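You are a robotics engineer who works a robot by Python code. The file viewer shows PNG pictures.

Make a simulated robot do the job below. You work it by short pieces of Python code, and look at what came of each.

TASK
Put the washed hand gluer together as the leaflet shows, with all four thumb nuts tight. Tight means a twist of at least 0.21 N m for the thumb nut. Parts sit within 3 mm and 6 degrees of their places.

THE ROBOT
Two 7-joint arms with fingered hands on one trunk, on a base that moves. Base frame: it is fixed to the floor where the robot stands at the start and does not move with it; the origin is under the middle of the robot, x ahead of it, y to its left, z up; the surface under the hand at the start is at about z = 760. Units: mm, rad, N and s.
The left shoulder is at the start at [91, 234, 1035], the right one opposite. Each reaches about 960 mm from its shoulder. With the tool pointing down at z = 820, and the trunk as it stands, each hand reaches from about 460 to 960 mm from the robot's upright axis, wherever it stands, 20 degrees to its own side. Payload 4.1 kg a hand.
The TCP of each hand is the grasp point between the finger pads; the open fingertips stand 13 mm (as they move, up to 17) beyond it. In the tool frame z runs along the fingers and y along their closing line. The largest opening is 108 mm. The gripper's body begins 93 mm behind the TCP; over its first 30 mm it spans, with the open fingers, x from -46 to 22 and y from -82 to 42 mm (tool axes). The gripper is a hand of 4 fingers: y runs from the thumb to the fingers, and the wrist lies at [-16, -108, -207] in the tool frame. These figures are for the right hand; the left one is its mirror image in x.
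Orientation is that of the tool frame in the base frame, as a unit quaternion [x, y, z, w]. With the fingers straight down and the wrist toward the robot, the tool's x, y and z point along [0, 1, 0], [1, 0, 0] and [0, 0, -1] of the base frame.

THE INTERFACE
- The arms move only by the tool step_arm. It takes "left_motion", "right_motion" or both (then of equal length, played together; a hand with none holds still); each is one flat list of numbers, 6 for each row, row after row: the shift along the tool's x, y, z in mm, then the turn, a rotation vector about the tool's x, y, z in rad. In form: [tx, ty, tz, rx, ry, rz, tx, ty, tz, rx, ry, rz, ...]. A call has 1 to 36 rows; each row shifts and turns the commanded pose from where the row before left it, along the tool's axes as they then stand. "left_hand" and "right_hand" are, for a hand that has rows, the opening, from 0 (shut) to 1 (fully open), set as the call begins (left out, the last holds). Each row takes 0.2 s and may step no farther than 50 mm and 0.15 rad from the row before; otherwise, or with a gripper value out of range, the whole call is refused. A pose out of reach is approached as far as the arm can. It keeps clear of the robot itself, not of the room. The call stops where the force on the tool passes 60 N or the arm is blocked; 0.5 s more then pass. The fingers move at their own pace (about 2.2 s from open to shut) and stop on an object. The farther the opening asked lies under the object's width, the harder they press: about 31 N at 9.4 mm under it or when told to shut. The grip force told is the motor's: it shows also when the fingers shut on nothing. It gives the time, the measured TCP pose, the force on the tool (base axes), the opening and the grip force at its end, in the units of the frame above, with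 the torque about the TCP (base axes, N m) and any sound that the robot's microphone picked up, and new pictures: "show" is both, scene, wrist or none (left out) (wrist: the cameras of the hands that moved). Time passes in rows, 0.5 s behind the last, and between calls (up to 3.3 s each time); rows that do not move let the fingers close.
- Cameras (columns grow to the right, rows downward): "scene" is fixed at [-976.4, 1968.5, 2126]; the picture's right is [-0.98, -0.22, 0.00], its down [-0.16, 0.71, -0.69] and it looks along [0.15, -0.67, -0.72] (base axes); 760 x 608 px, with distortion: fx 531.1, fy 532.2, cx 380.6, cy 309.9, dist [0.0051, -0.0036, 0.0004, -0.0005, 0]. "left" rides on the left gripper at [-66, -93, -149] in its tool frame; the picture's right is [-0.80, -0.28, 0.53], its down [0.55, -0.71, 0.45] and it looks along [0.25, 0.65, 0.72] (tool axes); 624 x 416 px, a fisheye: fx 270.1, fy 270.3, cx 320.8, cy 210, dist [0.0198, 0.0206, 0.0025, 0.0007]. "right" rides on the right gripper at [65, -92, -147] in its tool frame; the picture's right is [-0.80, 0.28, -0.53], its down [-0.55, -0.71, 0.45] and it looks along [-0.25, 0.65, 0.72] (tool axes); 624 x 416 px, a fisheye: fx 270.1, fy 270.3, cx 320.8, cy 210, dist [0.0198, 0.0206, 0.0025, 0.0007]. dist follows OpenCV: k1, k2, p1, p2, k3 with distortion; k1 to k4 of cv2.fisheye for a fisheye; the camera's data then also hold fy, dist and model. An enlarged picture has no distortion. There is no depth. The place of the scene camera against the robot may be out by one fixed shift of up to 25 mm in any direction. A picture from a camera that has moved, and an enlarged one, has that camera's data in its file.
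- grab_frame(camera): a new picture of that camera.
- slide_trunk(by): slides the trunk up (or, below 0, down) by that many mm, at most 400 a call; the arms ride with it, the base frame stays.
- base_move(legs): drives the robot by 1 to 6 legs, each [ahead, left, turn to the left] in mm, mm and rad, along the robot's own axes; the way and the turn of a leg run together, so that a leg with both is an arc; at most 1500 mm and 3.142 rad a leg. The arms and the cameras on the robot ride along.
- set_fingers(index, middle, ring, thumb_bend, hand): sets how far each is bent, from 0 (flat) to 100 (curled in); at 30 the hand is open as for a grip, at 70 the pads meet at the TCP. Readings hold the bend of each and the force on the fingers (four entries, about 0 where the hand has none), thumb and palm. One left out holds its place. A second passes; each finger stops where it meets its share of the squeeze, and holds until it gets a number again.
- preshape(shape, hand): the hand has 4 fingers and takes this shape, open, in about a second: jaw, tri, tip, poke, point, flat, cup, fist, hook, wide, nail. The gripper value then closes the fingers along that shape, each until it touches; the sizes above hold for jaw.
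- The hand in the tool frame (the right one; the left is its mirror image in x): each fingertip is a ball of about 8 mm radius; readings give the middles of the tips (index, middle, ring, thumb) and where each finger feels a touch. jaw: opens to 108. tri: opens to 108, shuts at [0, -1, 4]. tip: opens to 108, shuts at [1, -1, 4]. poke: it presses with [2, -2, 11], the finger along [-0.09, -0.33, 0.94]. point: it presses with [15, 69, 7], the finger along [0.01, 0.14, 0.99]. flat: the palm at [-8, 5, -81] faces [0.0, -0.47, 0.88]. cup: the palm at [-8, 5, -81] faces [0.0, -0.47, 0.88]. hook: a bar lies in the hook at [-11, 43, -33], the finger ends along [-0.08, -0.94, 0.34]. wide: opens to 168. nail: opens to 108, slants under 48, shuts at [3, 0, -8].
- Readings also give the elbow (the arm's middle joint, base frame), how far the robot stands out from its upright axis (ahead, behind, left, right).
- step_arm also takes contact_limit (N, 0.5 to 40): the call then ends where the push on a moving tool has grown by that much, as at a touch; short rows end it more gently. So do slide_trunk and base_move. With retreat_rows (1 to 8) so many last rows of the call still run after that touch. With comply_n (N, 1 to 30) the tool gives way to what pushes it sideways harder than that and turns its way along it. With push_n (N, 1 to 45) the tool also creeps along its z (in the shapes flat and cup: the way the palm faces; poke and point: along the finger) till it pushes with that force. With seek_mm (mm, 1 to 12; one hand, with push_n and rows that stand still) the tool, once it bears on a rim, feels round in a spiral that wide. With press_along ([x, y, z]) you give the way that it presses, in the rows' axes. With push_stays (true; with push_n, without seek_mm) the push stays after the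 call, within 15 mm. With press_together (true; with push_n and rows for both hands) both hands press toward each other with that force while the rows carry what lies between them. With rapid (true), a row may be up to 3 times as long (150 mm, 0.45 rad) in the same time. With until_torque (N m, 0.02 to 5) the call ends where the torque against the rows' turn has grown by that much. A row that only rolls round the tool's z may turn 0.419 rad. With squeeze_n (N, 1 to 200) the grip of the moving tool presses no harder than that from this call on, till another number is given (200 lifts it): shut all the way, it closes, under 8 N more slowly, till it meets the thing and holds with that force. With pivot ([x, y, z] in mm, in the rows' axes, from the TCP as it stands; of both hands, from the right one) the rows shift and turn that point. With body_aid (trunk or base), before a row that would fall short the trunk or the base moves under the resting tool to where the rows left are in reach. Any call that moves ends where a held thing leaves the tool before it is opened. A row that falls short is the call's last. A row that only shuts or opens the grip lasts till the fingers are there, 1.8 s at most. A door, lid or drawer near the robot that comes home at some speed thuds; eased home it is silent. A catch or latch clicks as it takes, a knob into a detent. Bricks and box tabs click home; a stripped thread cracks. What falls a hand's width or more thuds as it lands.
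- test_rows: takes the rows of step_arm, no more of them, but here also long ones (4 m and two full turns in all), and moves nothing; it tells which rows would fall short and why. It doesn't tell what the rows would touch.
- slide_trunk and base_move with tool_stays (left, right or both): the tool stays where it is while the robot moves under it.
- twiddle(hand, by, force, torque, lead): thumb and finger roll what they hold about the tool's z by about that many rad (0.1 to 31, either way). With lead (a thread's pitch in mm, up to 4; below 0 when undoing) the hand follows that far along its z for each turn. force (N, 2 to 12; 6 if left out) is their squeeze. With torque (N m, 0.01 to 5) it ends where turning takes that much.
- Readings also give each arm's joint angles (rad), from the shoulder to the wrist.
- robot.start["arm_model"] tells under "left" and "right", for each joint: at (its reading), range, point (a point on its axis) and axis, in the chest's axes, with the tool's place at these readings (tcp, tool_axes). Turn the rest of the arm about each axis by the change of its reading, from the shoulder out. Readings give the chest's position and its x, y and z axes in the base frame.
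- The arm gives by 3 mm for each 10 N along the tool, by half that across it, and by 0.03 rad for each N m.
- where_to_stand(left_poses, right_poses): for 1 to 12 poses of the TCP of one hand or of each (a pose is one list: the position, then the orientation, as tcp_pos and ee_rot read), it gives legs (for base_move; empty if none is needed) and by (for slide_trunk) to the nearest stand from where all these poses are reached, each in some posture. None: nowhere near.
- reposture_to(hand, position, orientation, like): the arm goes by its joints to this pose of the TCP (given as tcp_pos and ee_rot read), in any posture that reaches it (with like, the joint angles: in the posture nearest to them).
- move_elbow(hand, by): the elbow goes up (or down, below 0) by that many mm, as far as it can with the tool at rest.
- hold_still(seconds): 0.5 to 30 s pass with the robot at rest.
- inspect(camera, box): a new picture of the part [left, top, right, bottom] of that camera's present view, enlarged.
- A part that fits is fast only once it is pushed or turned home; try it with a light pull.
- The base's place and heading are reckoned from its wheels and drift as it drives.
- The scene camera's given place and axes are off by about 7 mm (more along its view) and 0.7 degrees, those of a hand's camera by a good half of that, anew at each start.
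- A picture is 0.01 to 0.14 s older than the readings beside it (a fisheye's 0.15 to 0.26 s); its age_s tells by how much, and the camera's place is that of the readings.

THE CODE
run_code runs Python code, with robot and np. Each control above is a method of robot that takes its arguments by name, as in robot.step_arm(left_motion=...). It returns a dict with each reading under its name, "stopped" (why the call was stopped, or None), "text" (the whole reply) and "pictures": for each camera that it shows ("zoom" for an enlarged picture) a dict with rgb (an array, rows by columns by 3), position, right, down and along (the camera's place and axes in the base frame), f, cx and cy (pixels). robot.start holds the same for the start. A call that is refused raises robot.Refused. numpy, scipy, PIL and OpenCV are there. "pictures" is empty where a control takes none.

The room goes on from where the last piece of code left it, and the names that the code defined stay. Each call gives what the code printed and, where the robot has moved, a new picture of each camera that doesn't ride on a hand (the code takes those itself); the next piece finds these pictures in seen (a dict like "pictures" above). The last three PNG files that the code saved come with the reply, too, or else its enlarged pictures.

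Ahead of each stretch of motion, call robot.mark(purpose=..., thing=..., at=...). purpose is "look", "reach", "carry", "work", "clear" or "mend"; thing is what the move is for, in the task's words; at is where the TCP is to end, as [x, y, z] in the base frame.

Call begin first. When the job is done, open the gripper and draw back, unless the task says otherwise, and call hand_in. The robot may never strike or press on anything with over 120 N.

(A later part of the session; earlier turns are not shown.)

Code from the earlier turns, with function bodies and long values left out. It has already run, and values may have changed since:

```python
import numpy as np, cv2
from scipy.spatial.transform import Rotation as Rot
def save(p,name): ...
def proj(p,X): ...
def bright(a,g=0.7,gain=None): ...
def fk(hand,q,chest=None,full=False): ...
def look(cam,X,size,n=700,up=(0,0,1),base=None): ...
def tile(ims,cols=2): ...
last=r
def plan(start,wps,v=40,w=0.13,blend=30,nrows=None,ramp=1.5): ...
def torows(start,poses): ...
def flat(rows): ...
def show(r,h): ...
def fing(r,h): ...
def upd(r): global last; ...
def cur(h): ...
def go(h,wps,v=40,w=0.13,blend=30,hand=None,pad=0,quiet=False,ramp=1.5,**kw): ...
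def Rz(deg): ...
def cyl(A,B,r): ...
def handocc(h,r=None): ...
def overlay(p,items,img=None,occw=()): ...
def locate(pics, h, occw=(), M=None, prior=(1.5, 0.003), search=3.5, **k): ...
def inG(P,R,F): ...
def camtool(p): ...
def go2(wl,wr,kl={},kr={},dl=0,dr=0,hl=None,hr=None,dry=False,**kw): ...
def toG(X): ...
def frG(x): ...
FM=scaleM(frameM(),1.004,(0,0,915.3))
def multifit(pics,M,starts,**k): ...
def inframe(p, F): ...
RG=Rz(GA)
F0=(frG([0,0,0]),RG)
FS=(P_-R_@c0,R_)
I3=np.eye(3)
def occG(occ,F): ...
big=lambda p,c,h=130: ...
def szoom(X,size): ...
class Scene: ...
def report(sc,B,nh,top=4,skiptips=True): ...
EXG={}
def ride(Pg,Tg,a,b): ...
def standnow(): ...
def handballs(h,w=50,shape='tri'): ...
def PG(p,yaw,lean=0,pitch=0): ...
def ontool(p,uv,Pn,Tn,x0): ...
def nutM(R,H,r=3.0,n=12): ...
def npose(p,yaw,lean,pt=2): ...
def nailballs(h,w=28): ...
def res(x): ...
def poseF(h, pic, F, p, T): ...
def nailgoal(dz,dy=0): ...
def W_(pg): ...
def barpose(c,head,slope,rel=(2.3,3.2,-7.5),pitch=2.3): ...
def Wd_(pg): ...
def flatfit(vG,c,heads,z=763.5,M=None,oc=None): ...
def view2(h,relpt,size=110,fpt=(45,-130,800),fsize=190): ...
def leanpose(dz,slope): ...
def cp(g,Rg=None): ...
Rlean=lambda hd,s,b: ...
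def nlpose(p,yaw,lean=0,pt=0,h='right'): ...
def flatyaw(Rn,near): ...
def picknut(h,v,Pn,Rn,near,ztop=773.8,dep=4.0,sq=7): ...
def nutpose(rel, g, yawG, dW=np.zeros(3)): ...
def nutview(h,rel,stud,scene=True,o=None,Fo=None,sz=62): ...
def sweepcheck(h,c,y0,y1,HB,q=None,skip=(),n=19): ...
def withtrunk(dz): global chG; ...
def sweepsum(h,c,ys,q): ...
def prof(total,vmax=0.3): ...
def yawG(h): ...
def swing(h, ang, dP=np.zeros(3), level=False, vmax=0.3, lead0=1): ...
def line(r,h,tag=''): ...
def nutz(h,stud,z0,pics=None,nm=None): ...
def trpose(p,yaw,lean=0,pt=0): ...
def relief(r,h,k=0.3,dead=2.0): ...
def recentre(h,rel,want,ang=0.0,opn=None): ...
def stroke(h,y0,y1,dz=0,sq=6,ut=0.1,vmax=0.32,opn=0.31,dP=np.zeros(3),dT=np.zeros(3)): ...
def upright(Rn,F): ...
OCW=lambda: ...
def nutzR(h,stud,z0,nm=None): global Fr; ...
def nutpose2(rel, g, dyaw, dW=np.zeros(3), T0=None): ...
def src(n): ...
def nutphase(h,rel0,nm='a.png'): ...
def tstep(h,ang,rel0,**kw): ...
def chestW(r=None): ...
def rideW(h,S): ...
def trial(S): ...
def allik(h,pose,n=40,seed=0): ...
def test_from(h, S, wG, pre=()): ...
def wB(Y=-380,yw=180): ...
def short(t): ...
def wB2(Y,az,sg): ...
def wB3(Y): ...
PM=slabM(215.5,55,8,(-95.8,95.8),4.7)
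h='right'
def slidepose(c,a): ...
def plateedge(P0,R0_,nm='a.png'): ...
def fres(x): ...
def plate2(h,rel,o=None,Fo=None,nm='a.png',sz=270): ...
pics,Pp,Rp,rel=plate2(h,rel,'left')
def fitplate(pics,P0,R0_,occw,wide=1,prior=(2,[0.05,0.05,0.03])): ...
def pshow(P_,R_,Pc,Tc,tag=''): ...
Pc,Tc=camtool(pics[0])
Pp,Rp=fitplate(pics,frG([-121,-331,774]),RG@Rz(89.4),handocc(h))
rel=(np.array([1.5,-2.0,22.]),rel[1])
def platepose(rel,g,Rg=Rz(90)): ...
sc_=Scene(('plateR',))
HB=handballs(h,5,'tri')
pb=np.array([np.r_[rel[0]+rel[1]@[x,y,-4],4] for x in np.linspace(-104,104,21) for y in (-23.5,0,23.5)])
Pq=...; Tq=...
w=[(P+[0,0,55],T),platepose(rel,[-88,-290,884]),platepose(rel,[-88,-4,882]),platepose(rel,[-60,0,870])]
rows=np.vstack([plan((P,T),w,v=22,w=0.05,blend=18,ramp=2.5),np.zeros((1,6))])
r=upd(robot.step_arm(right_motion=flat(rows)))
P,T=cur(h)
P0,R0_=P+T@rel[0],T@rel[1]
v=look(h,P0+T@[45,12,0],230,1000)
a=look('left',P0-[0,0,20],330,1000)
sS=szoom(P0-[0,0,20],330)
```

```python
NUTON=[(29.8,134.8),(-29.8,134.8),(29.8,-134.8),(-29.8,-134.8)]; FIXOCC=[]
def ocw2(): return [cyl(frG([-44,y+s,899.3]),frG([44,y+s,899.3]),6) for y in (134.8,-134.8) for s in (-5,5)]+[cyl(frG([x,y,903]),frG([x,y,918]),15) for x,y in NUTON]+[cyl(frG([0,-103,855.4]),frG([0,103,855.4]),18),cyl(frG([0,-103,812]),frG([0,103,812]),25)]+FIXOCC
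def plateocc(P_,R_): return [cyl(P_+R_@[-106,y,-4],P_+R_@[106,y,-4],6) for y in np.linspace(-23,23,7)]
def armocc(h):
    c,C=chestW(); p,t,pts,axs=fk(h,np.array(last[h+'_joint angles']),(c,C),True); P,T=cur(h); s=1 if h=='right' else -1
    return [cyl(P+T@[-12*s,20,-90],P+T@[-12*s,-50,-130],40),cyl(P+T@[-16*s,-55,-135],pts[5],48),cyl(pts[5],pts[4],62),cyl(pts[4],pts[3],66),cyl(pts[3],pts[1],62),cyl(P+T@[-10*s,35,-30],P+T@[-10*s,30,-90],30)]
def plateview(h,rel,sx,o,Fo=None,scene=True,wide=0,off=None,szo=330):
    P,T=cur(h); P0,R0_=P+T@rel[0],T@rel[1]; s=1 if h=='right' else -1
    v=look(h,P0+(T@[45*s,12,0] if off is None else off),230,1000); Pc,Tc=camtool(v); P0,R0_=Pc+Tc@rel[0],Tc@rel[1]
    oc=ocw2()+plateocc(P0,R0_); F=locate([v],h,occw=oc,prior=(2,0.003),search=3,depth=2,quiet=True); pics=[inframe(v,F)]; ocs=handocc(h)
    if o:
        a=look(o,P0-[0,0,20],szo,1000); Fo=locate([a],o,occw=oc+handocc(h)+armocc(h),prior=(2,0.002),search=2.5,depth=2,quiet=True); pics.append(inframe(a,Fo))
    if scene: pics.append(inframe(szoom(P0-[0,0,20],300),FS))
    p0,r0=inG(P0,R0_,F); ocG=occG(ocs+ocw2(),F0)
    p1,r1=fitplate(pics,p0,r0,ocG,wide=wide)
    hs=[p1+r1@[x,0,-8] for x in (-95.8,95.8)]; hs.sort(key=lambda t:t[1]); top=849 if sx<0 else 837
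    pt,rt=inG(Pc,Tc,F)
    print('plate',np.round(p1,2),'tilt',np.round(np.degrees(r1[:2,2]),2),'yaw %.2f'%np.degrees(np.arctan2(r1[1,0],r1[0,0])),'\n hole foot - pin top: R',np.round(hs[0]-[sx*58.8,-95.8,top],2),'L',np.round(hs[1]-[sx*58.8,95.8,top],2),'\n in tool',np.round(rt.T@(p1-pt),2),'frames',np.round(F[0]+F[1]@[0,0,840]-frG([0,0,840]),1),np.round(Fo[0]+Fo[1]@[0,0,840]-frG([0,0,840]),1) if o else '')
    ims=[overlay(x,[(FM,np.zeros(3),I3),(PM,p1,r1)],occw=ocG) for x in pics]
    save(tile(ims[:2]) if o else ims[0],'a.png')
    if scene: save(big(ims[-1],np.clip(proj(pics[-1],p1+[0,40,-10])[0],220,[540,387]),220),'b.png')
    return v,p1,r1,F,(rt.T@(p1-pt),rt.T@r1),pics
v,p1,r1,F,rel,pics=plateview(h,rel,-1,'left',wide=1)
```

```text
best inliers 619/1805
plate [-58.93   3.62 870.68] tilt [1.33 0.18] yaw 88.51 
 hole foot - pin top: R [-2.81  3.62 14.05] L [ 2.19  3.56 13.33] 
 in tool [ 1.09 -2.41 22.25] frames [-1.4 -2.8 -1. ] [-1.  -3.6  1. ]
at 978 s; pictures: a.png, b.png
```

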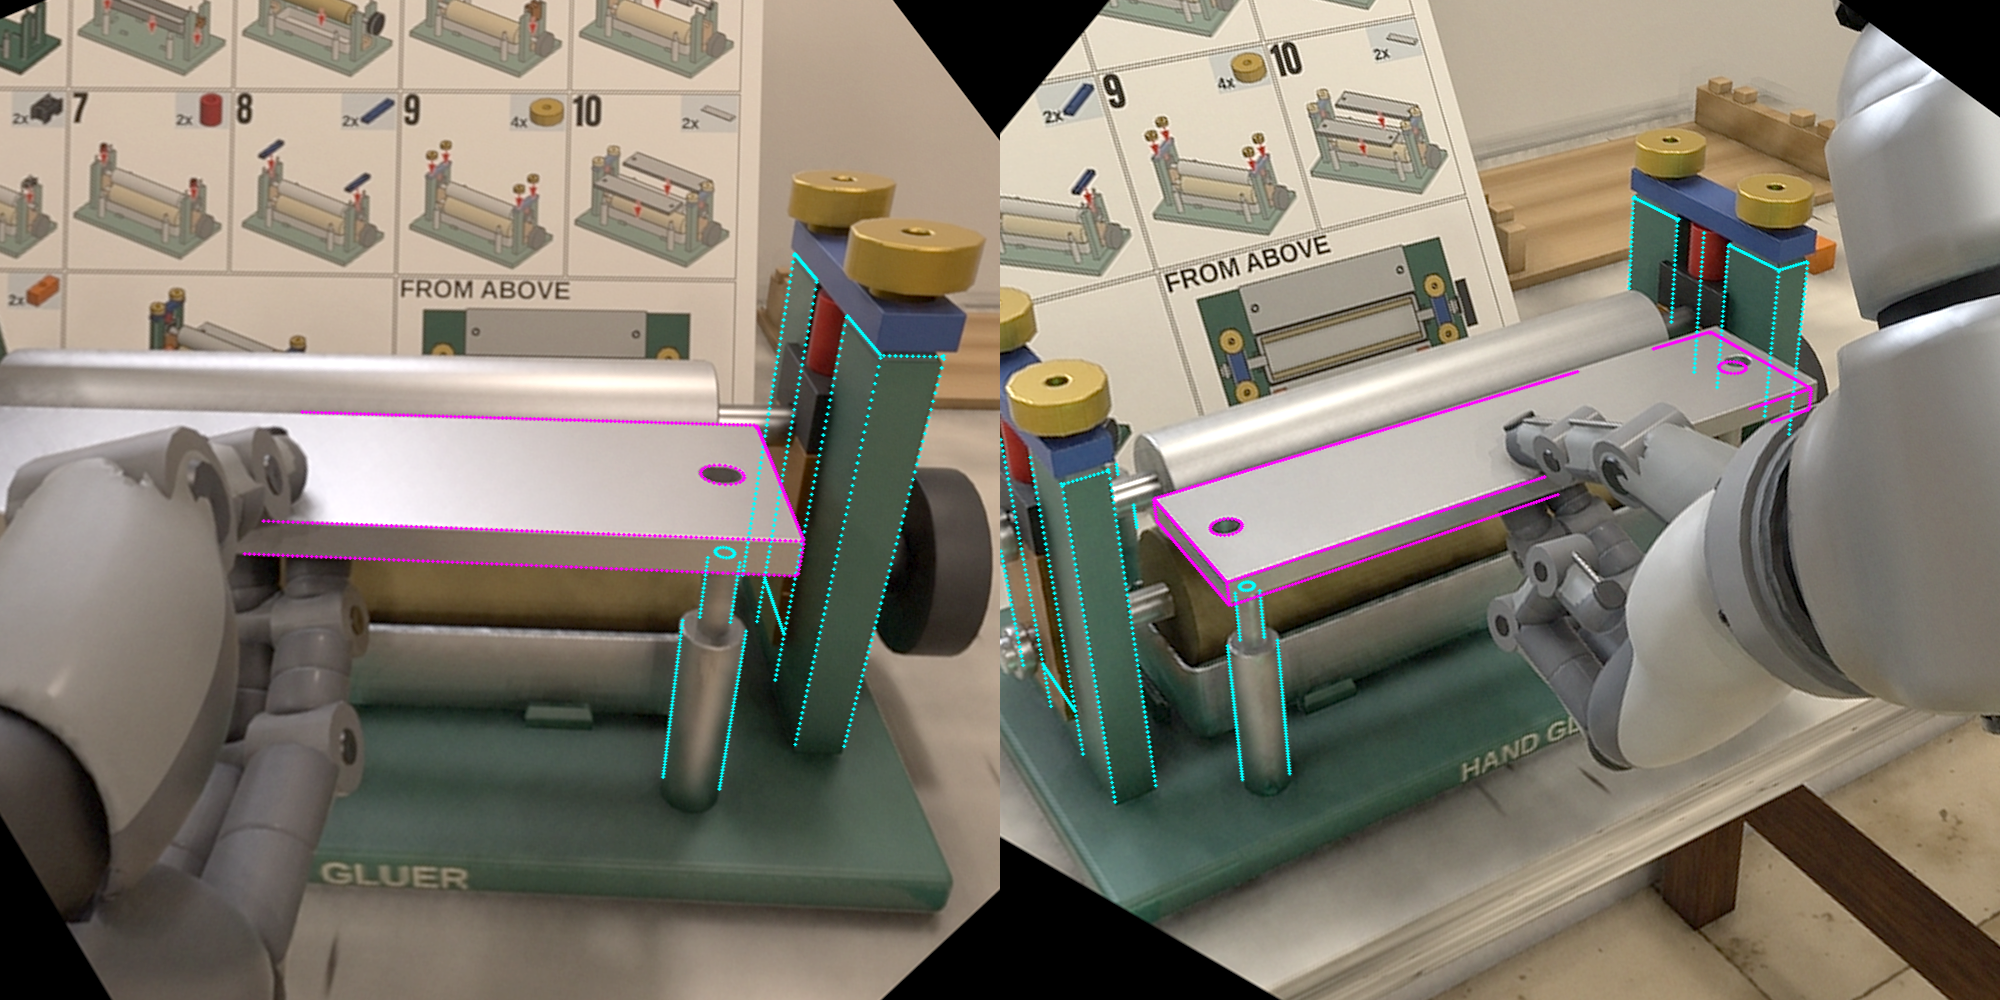

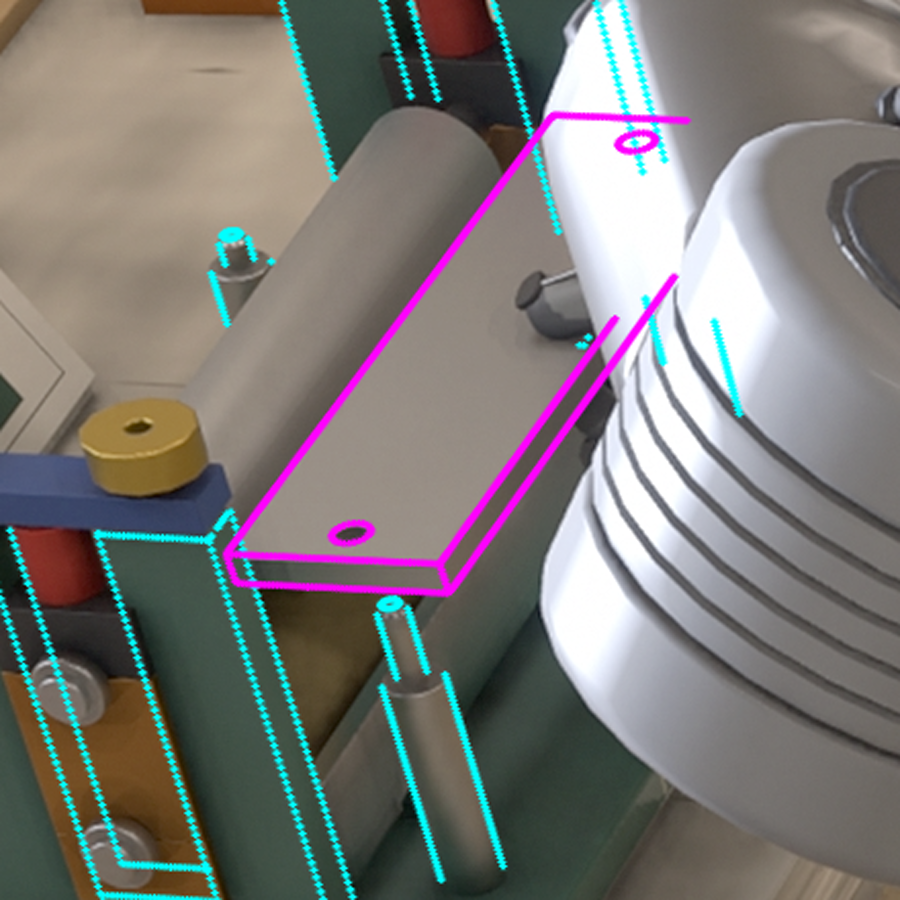

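```python
def deltapose(h,p1,r1,g,Rg=None):
    # move the hand so that the part, now at (p1,r1) in G, comes to (g,Rg)
    if Rg is None: Rg=Rz(90 if r1[1,0]>0 else -90)
    P,T=cur(h); dR=RG@Rg@r1.T@RG.T; c=P+T@rel[0]
    return c+RG@(np.array(g,float)-p1)+dR@(P-c),dR@T
g=deltapose(h,p1,r1,[-58.8,0,849+8+3.5])
r=go(h,[g],v=4,w=0.012,ramp=1.5,pad=1); fing(r,h)
v,p1,r1,F,rel,pics=plateview(h,rel,-1,'left')
```

```text
t 979.7 right P [338.8 -48.3 861.9] yaw -55.40 z-axis [0.992, 0.122, 0.03] w 4.9 grip 21.7 F [-0.4, -0.1, -2.7] M [-0.01, 0.04, 0.0] | stopped: None
   > right joints allow a turn about the tool's z of: [3.84, -2.094]
   rows 6 err [0.66 0.14 0.4 ] [0.7 3.8 0.5]
   tips [[8.7, 9.2, 2.8], [-10.0, 8.1, 3.8], [-27.4, -3.6, -70.7], [1.0, -9.9, 3.1]] ff [10.6, 9.9, 0.0, 0.0, 18.0, 0.0] bend [70.0, 70.0, 100.0, 68.0] q [1.187, 0.913, -1.072, 2.136, -2.611, 1.536, 1.36]
best inliers 938/1846
plate [-59.91   0.23 861.28] tilt [0.77 0.39] yaw 90.13 
 hole foot - pin top: R [-1.    0.18  4.92] L [-1.43  0.17  3.64] 
 in tool [ 0.01 -2.8  21.1 ] frames [-1.2 -1.4 -3. ] [-1.1 -3.4  1.1]
at 980 s; pictures: scene, a.png, b.png
```

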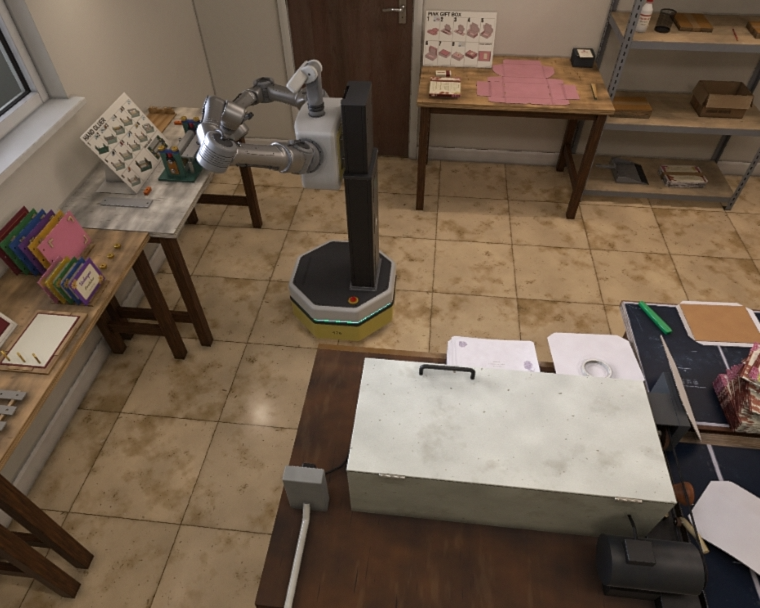

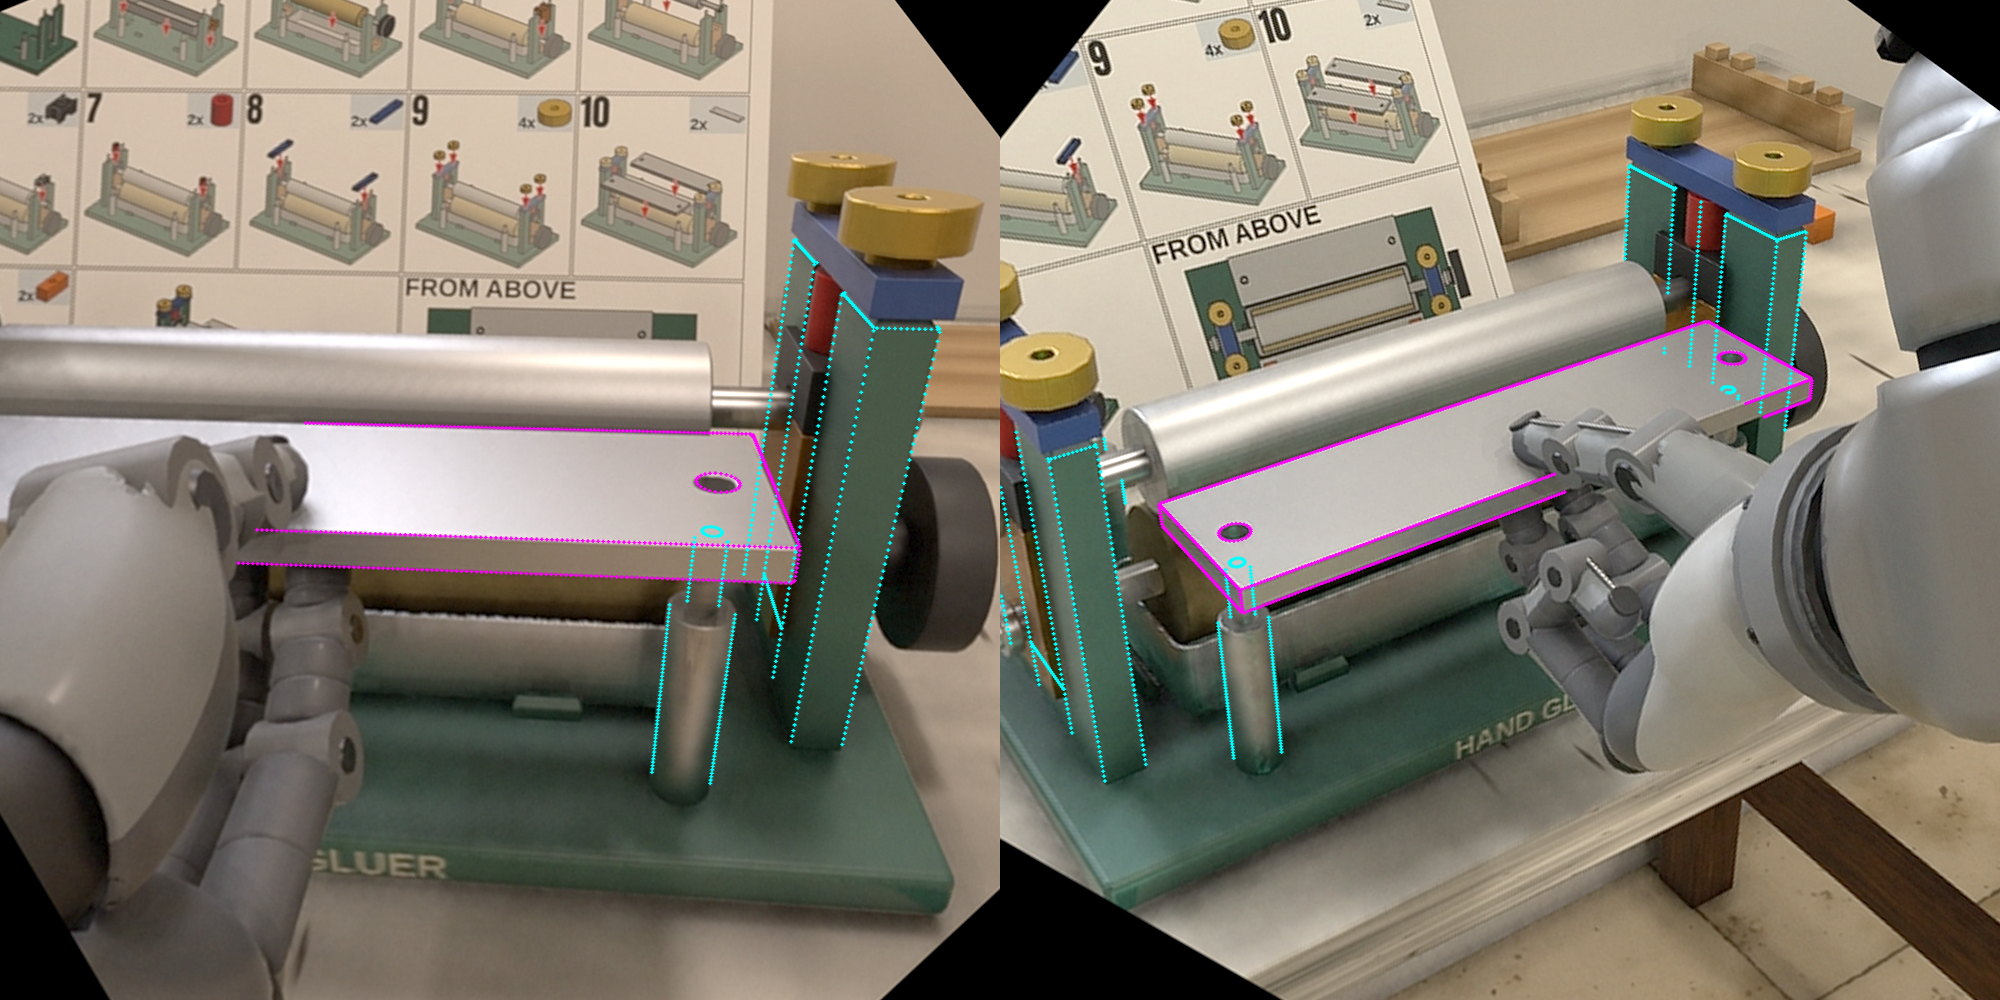

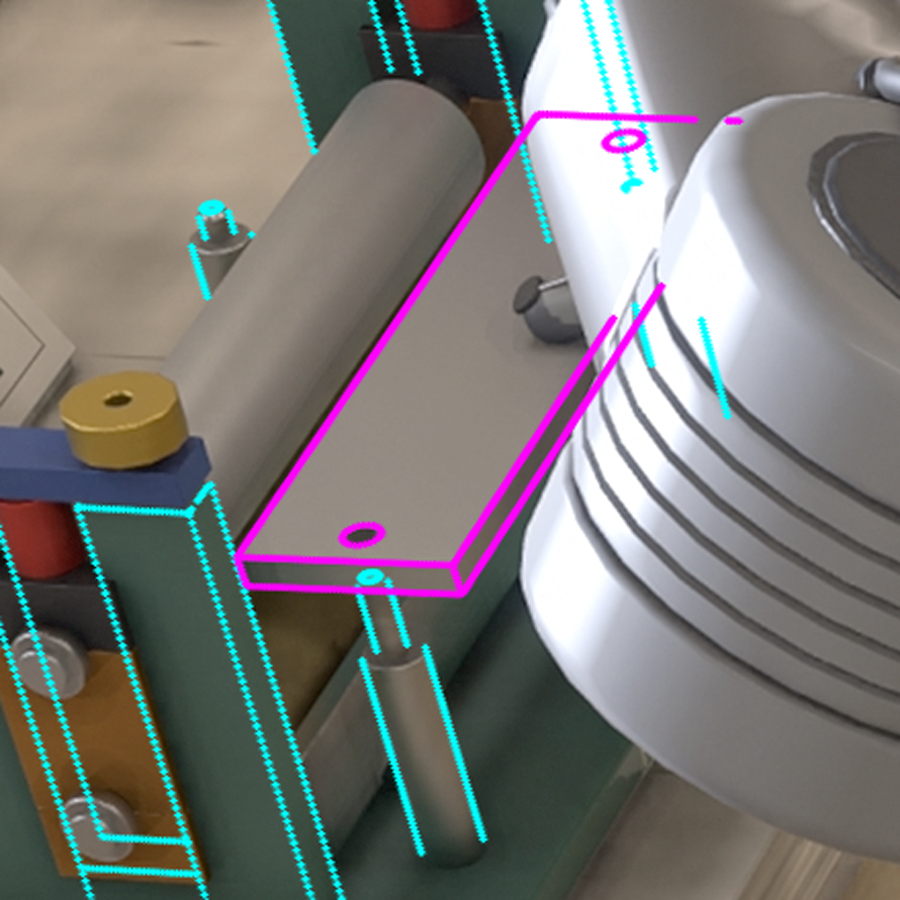

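```python
g1=deltapose(h,p1,r1,[-58.9,0,859.5]); g2=(g1[0]-[0,0,10.5],g1[1])
r=go(h,[g1,g2],v=2,w=0.006,blend=1,ramp=1,pad=1,contact_limit=2.5); fing(r,h)
v,p1,r1,F,rel,pics=plateview(h,rel,-1,'left')
```

```text
t 981.7 right P [340.1 -48.  855.8] yaw -44.03 z-axis [0.992, 0.121, 0.044] w 4.7 grip 21.6 F [0.5, -0.1, -3.1] M [0.0, 0.06, 0.01] | stopped: stopped in row 7 (right hand): the force on the tool changed by as much as was asked; the commanded pose now lies on the row's line, as far along as the tool got
   > right joints allow a turn about the tool's z of: [3.84, -1.92]
   > stopped in row 7 (right hand): the force on the tool changed by as much as was asked; the commanded pose now lies on the row's line, as far along as the tool got
   rows 10 err [0.23 0.34 6.46] [-2.4 -0.   1.7]
   tips [[8.7, 9.2, 2.8], [-10.0, 8.1, 3.8], [-27.4, -3.6, -70.7], [1.0, -9.9, 3.1]] ff [10.6, 10.0, 0.0, 0.0, 18.2, 0.0] bend [70.0, 70.0, 100.0, 68.0] q [1.18, 0.911, -1.091, 2.136, -2.641, 1.522, 1.379]
best inliers 819/1853
plate [-58.31  -0.04 854.19] tilt [-0.08 -0.48] yaw 89.95 
 hole foot - pin top: R [ 0.41  0.04 -3.62] L [ 0.59  0.03 -2.  ] 
 in tool [ 0.17 -4.63 21.21] frames [-1.9 -0.3  0.3] [-1.5 -3.5  1.4]
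at 982 s; pictures: scene, a.png, b.png
```

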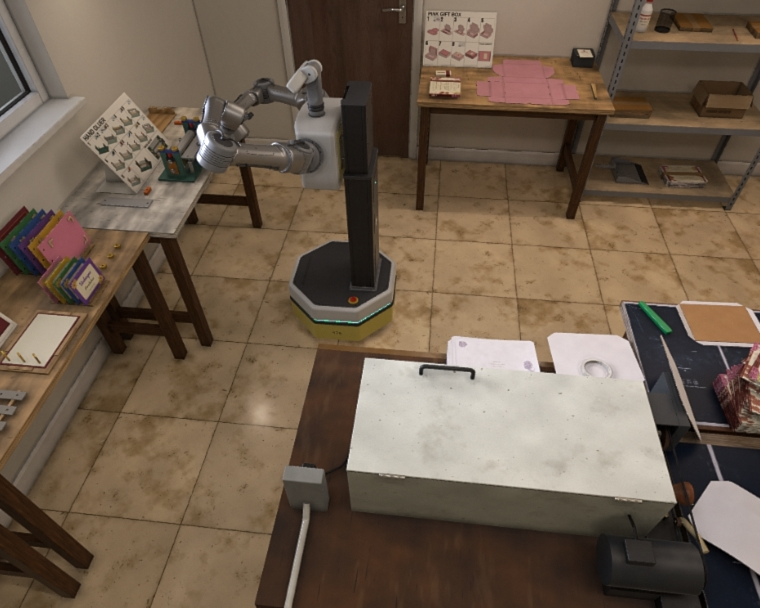

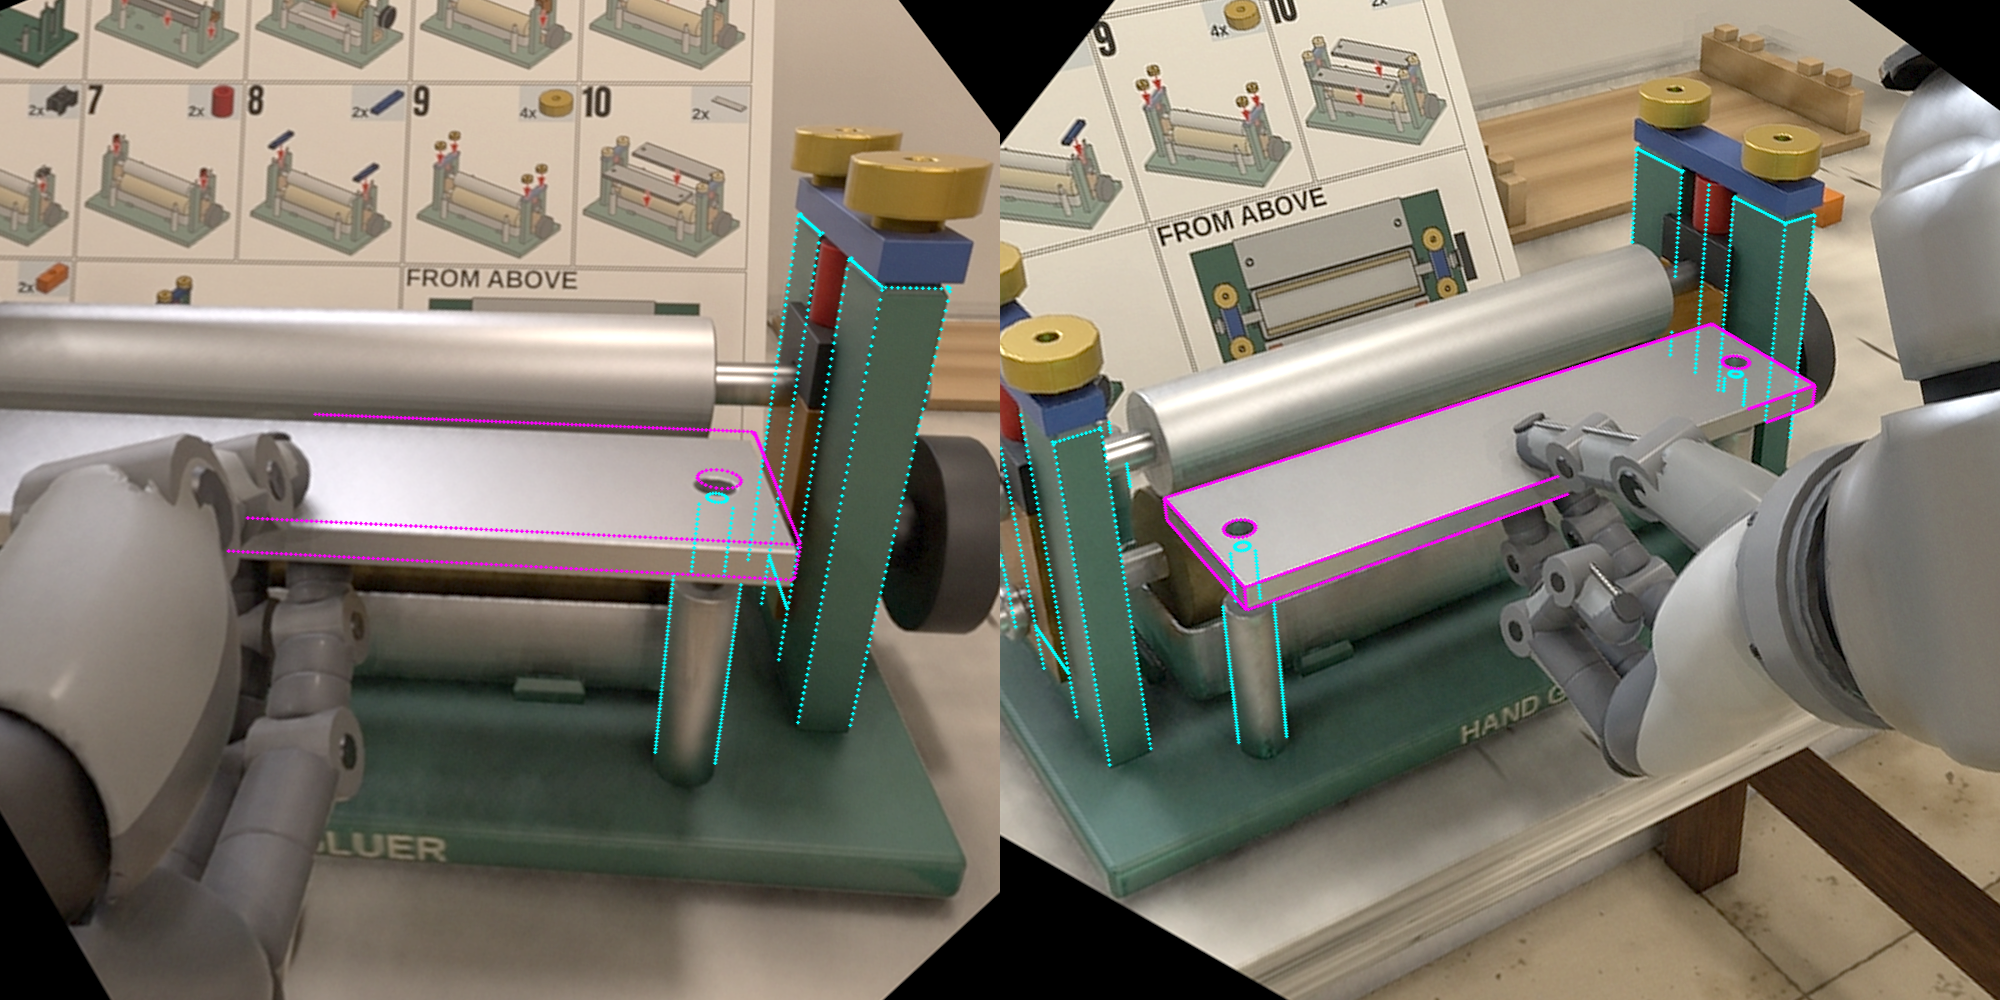

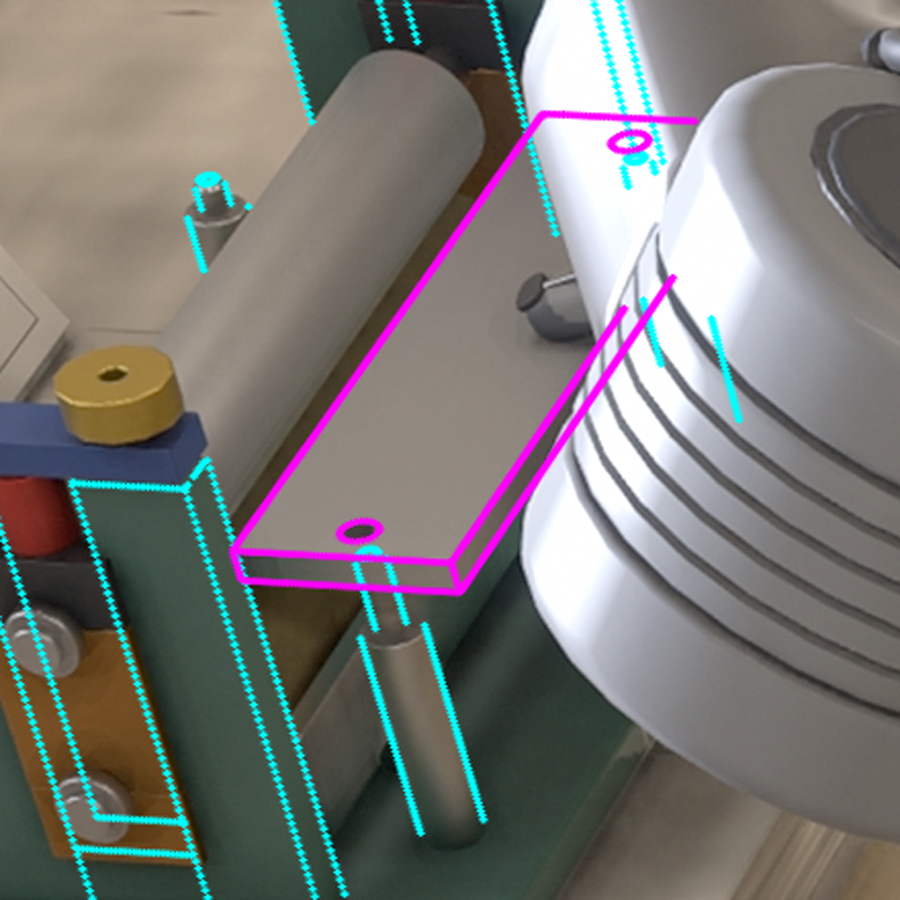

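```python
P,T=cur(h); g=(P+RG@[-0.3,0,-18.5],T)
r=go(h,[g],v=3,ramp=1,pad=1,contact_limit=5); fing(r,h)
v,p1,r1,F,rel,pics=plateview(h,rel,-1,'left')
```

```text
t 984.0 right P [339.4 -48.6 836.1] yaw -43.95 z-axis [0.992, 0.122, 0.045] w 5.8 grip 22.4 F [-0.1, 0.0, -2.5] M [-0.02, 0.09, -0.01] | stopped: None
   > right joints allow a turn about the tool's z of: [3.84, -1.92]
   rows 9 err [-0.4  -0.56 -1.2 ] [-1.  -1.1  1.1]
   tips [[9.3, 9.0, 3.4], [-11.0, 8.7, 2.6], [-27.4, -3.6, -70.7], [0.6, -9.3, 1.9]] ff [10.4, 10.5, 0.2, 0.0, 18.4, 0.1] bend [70.0, 70.0, 100.0, 67.0] q [1.15, 0.901, -1.107, 2.131, -2.683, 1.51, 1.389]
best inliers 795/1865
plate [-59.54   0.17 836.57] tilt [-0.4  -0.02] yaw 89.97 
 hole foot - pin top: R [ -0.73   0.18 -20.46] L [ -0.63   0.18 -20.39] 
 in tool [-0.31 -5.59 20.25] frames [-2.2 -0.7  1.2] [-1.2 -3.3  1.4]
at 984 s; pictures: scene, a.png, b.png
```

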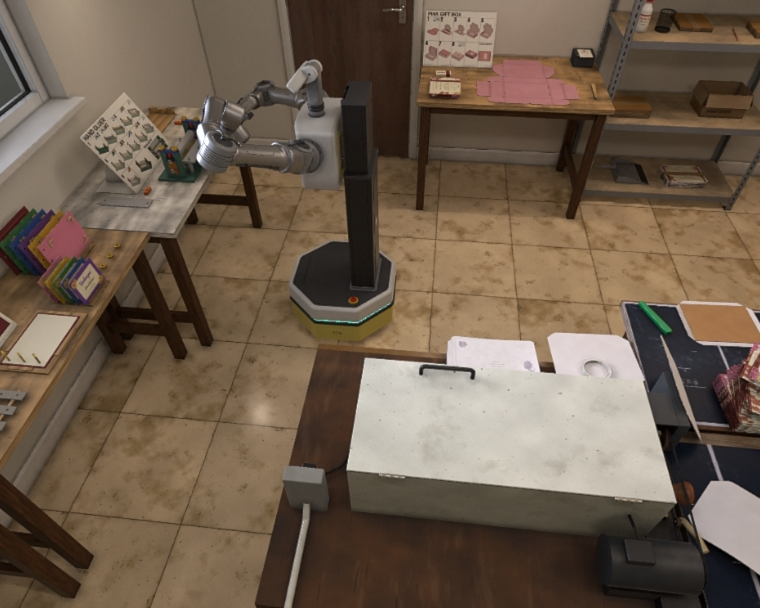

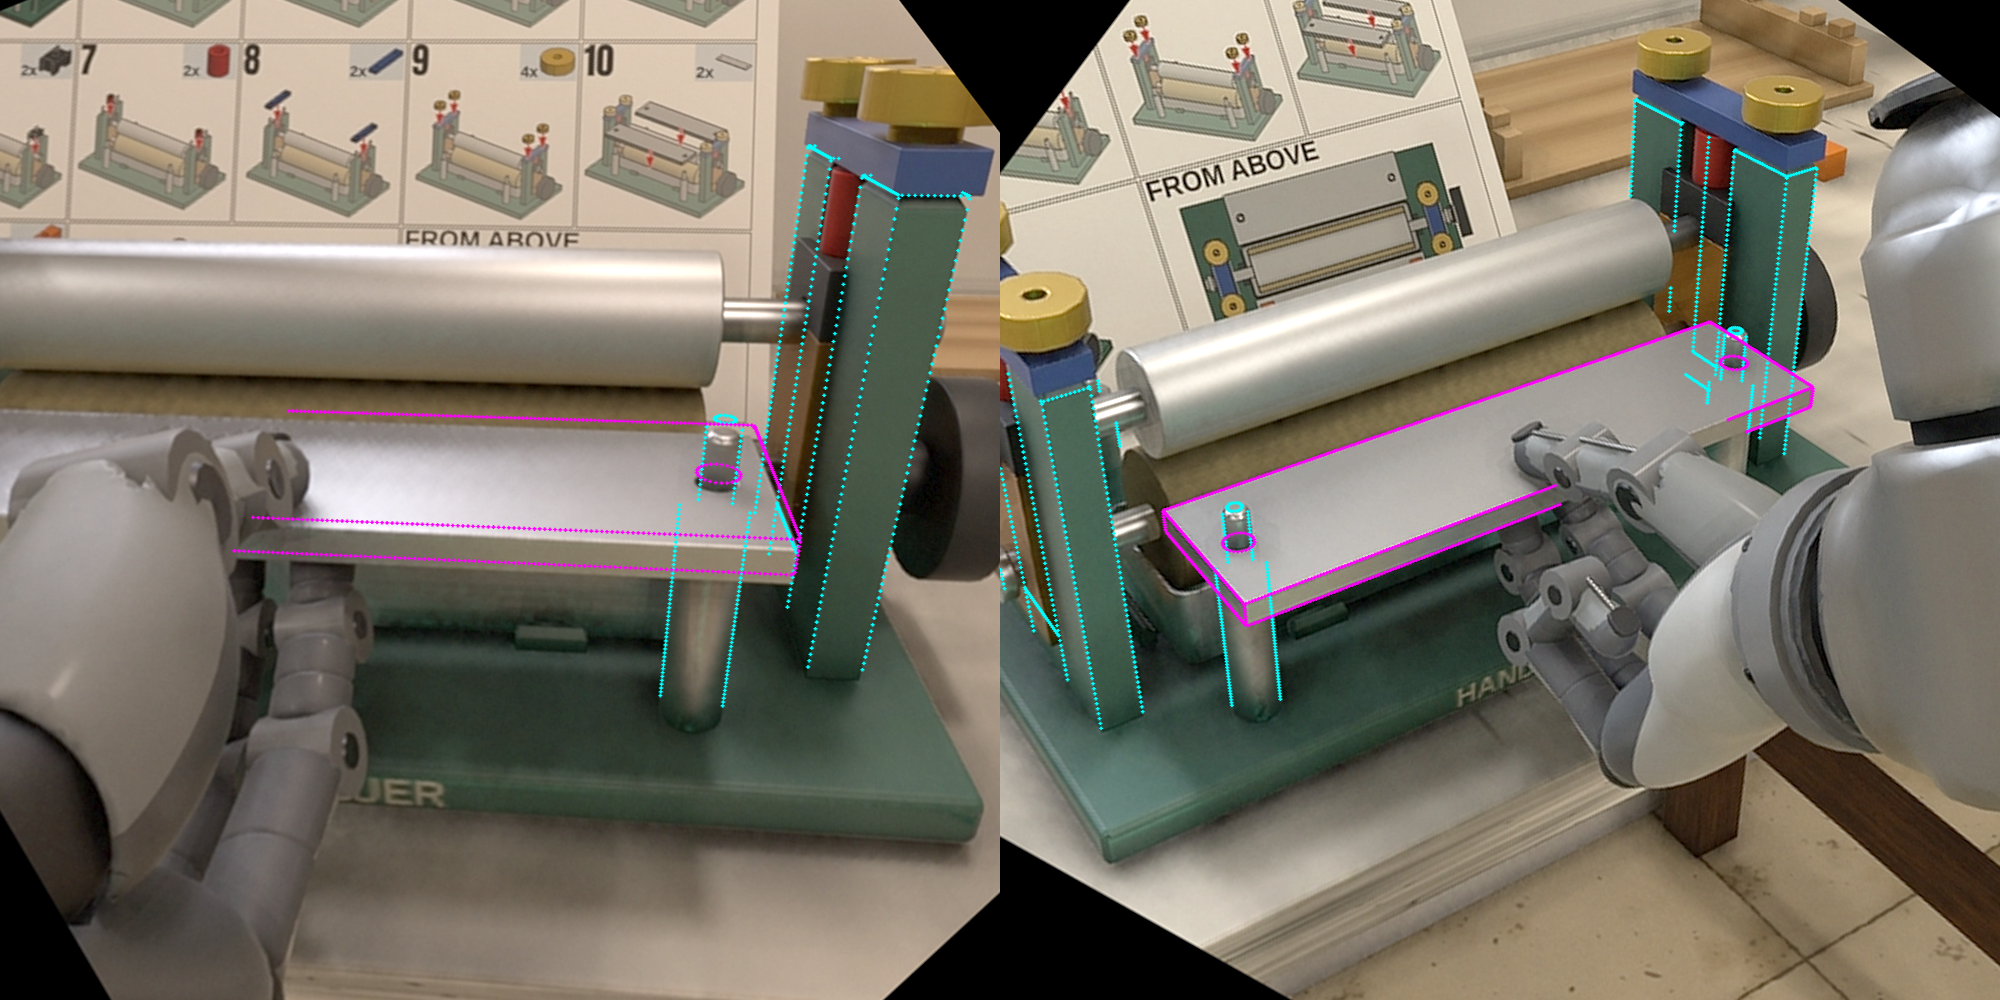

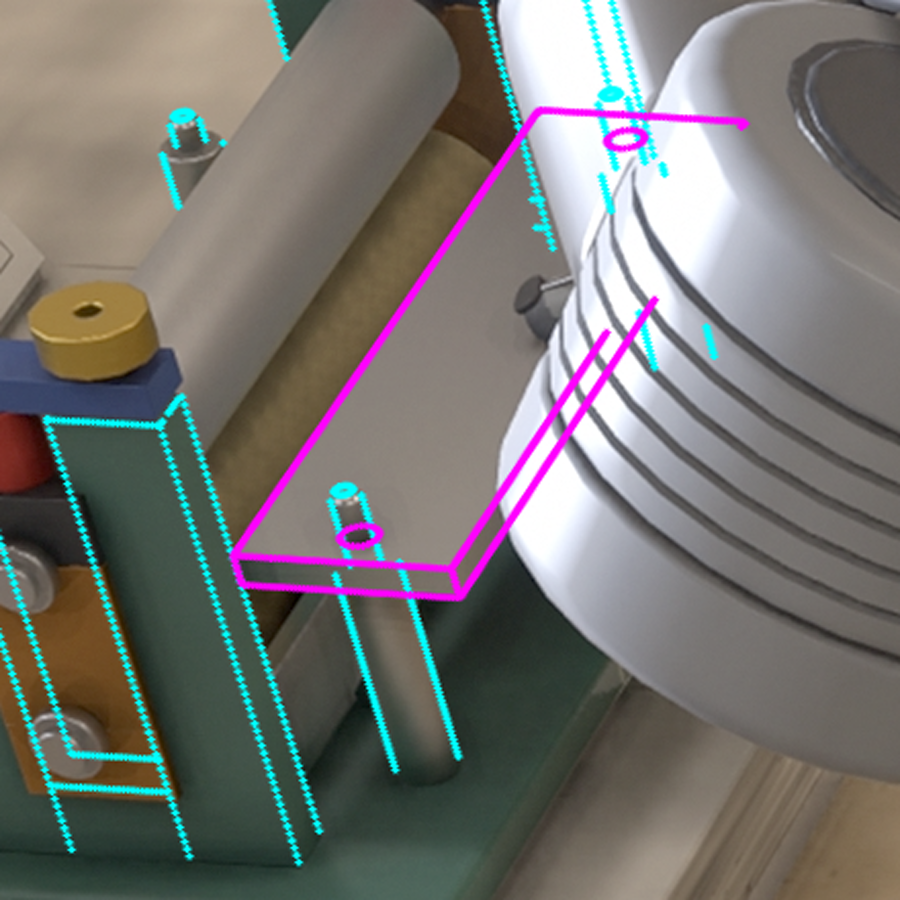

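```python
P,T=cur(h); r=go(h,[(P+[0,0,-2.6],T)],v=1,ramp=1,pad=2,contact_limit=3); print(r.get('right_mean force')); fing(r,h)
EXG['plateR']=(np.array([-58.8,0,832.]),Rz(90),np.array([107.7,27.5,4]))
S5=np.array([-560,130,0,0.]); s4=standnow(); print(s4)
def atS(ps,S):
    s0=standnow(); p,t=ride(toG(ps[0]),RG.T@ps[1],np.array(S,float),s0); return frG(p-[0,0,S[3]-s0[3]]),RG@t
P,T=cur(h)
wr=[(P+RG@[-50,0,0],T),PG([-230,40,850],190,0,-75),atS(PG([-230,200,830],215,0,-50),S5)]
wl=[atS(PG([100,335,880],90),S5)]
print(short(robot.test_rows(right_motion=flat(torows(cur('right'),wr+[atS(PG([-160,335,800],215,0,-50),S5),atS(PG([-160,335,778],215,0,-50),S5),atS(PG([-200,200,900],215,0,-30),S5),atS(PG([-100,-250,1000],180,0,0),S5),atS(PG([186,-365,800],90),S5)])))['text']))
print(short(robot.test_rows(left_motion=flat(torows(cur('left'),wl+[atS(x,S5) for x in (PG([100,335,770],90),PG([-122,335,770],90),PG([-65,335,775],90),PG([-20,280,960],60),PG([78,0,960],0,0,-14),PG([60,0,842],0,0,-14))])))['text']))
go2(wl,wr,kl=dict(v=28,w=0.13),kr=dict(v=24,w=0.1,blend=25),dr=3,dry=True)
```

```text
t 985.5 right P [339.8 -49.1 836. ] yaw -42.74 z-axis [0.991, 0.123, 0.047] w 5.5 grip 22.2 F [-0.2, 0.0, -1.4] M [0.0, 0.05, -0.05] | stopped: stopped in row 5 (right hand): the force on the tool changed by as much as was asked; the commanded pose now lies on the row's line, as far along as the tool got
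   > right joints allow a turn about the tool's z of: [3.84, -1.92]
   > stopped in row 5 (right hand): the force on the tool changed by as much as was asked; the commanded pose now lies on the row's line, as far along as the tool got
   rows 6 err [ 0.4 -0.5  2.5] [-0.8 -3.   1. ]
None
   tips [[8.9, 8.7, 3.3], [-10.6, 7.2, 4.0], [-27.4, -3.6, -70.7], [1.1, -10.8, 1.8]] ff [9.8, 9.4, 0.1, 0.1, 19.0, 0.0] bend [70.0, 70.0, 100.0, 67.0] q [1.148, 0.899, -1.108, 2.129, -2.686, 1.508, 1.389]
[-738.8   139.77    0.34    1.97]
row 4, 5, 6, 7, 8 (row 4: the arm would meet the other arm; short by 97.0 mm and 0.0 rad; no clear posture reaches the l
every row is in reach
22 every row is in reach
left fingertips at the last pose, as now bent (base frame): [[303.0, 342.0, 883.0], [284.0, 339.0, 883.0], [270.0, 302.0, 947.0], [298.0, 284.0, 884.0]]
right fingertips at the last pose, as now bent (base frame): [[-12.0, 131.0, 829.0], [-24.0, 147.0, 830.0], [-72.0, 126.0, 886.0], [-8.0, 145.0, 844.0]]
at 986 s; pictures: scene
```

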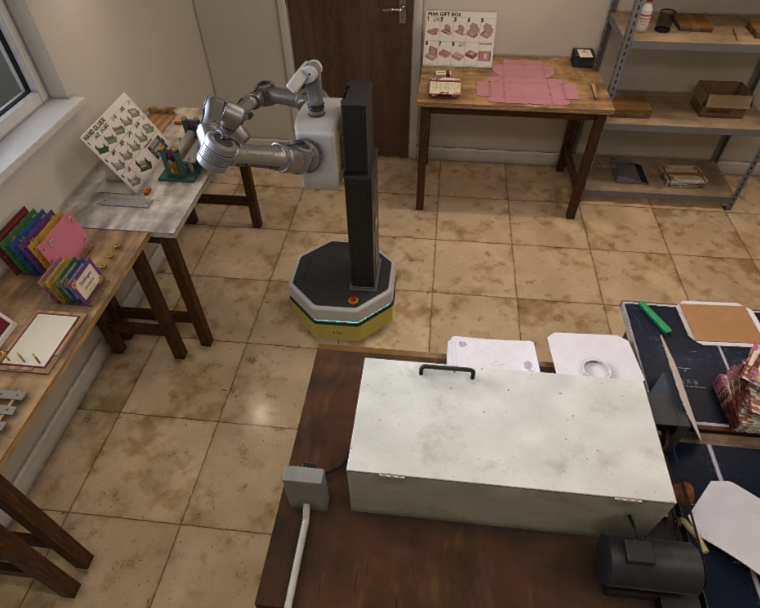

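```python
def both(wl,wr):
    t=robot.test_rows(left_motion=flat(torows(cur('left'),wl)),right_motion=flat(torows(cur('right'),wr)))['text']
    return ' / '.join(l.replace(' hand would fall short:','').replace('(1 is at the shoulder)','')[:100] for l in t.split('\n') if 'fingertips' not in l)
P,T=cur('right')
for S,az,pt in (((-560,130,0,0),50,-90),((-580,200,0,0),45,-90),((-600,200,0,0),45,-80),((-560,200,0,0),55,-80),((-600,250,-5,0),40,-90),((-600,130,8,0),45,-90)):
    A=lambda x: atS(x,S); Y=325
    wl=[cur('left'),A(PG([100,335,880],90)),A(PG([100,335,770],90)),A(PG([-122,Y,770],90)),A(PG([-65,Y,775],90)),A(PG([-65,Y,775],90)),A(PG([-20,280,960],60)),A(PG([78,0,960],0,0,-14)),A(PG([60,0,842],0,0,-14))]
    pre=PG([-160-70*np.cos(np.radians(az)),Y-70*np.sin(np.radians(az)),765],180+az,0,pt)
    wr=[(P+RG@[-50,0,0],T),A(PG([-215,190,800],180+az,0,pt)),A(pre),A(pre),A(pre),A(PG([-162,Y,755],180+az,0,pt)),A(pre),A(PG([-200,-200,950],180,0,-30)),A(PG([186,-365,790],90,0,0))]
    print(S,az,pt,both(wl,wr))
```

```text
(-560, 130, 0, 0) 50 -90 right row 2, 3, 4, 5, 8, 9 (row 2: joint 4 at its end ; short by 210.0 mm and 0.541 rad; no clear po
(-580, 200, 0, 0) 45 -90 left row 7, 8 (row 7: the arm would meet the other arm; short by 57.0 mm and 0.157 rad; another post / right row 2, 3, 4, 5, 6, 7, 8, 9 (row 2: joint 4 at its end ; short by 178.0 mm and 0.506 rad; no cl
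(-600, 200, 0, 0) 45 -80 right row 2, 3, 8, 9 (row 2: joint 4 at its end ; short by 139.0 mm and 0.419 rad; no clear posture 
(-560, 200, 0, 0) 55 -80 right row 2, 3, 4, 5, 7, 8, 9 (row 2: joint 4 at its end ; short by 192.0 mm and 0.628 rad; no clear
(-600, 250, -5, 0) 40 -90 left row 8 (row 8: the arm would meet the other arm; short by 9.0 mm and 0.035 rad; another posture  / right row 2, 3, 4, 5, 7, 8, 9 (row 2: joint 4 at its end ; short by 151.0 mm and 0.471 rad; no clear
(-600, 130, 8, 0) 45 -90 right row 2, 3, 8, 9 (row 2: joint 4 at its end ; short by 138.0 mm and 0.332 rad; no clear posture
at 986 s; pictures: scene
```

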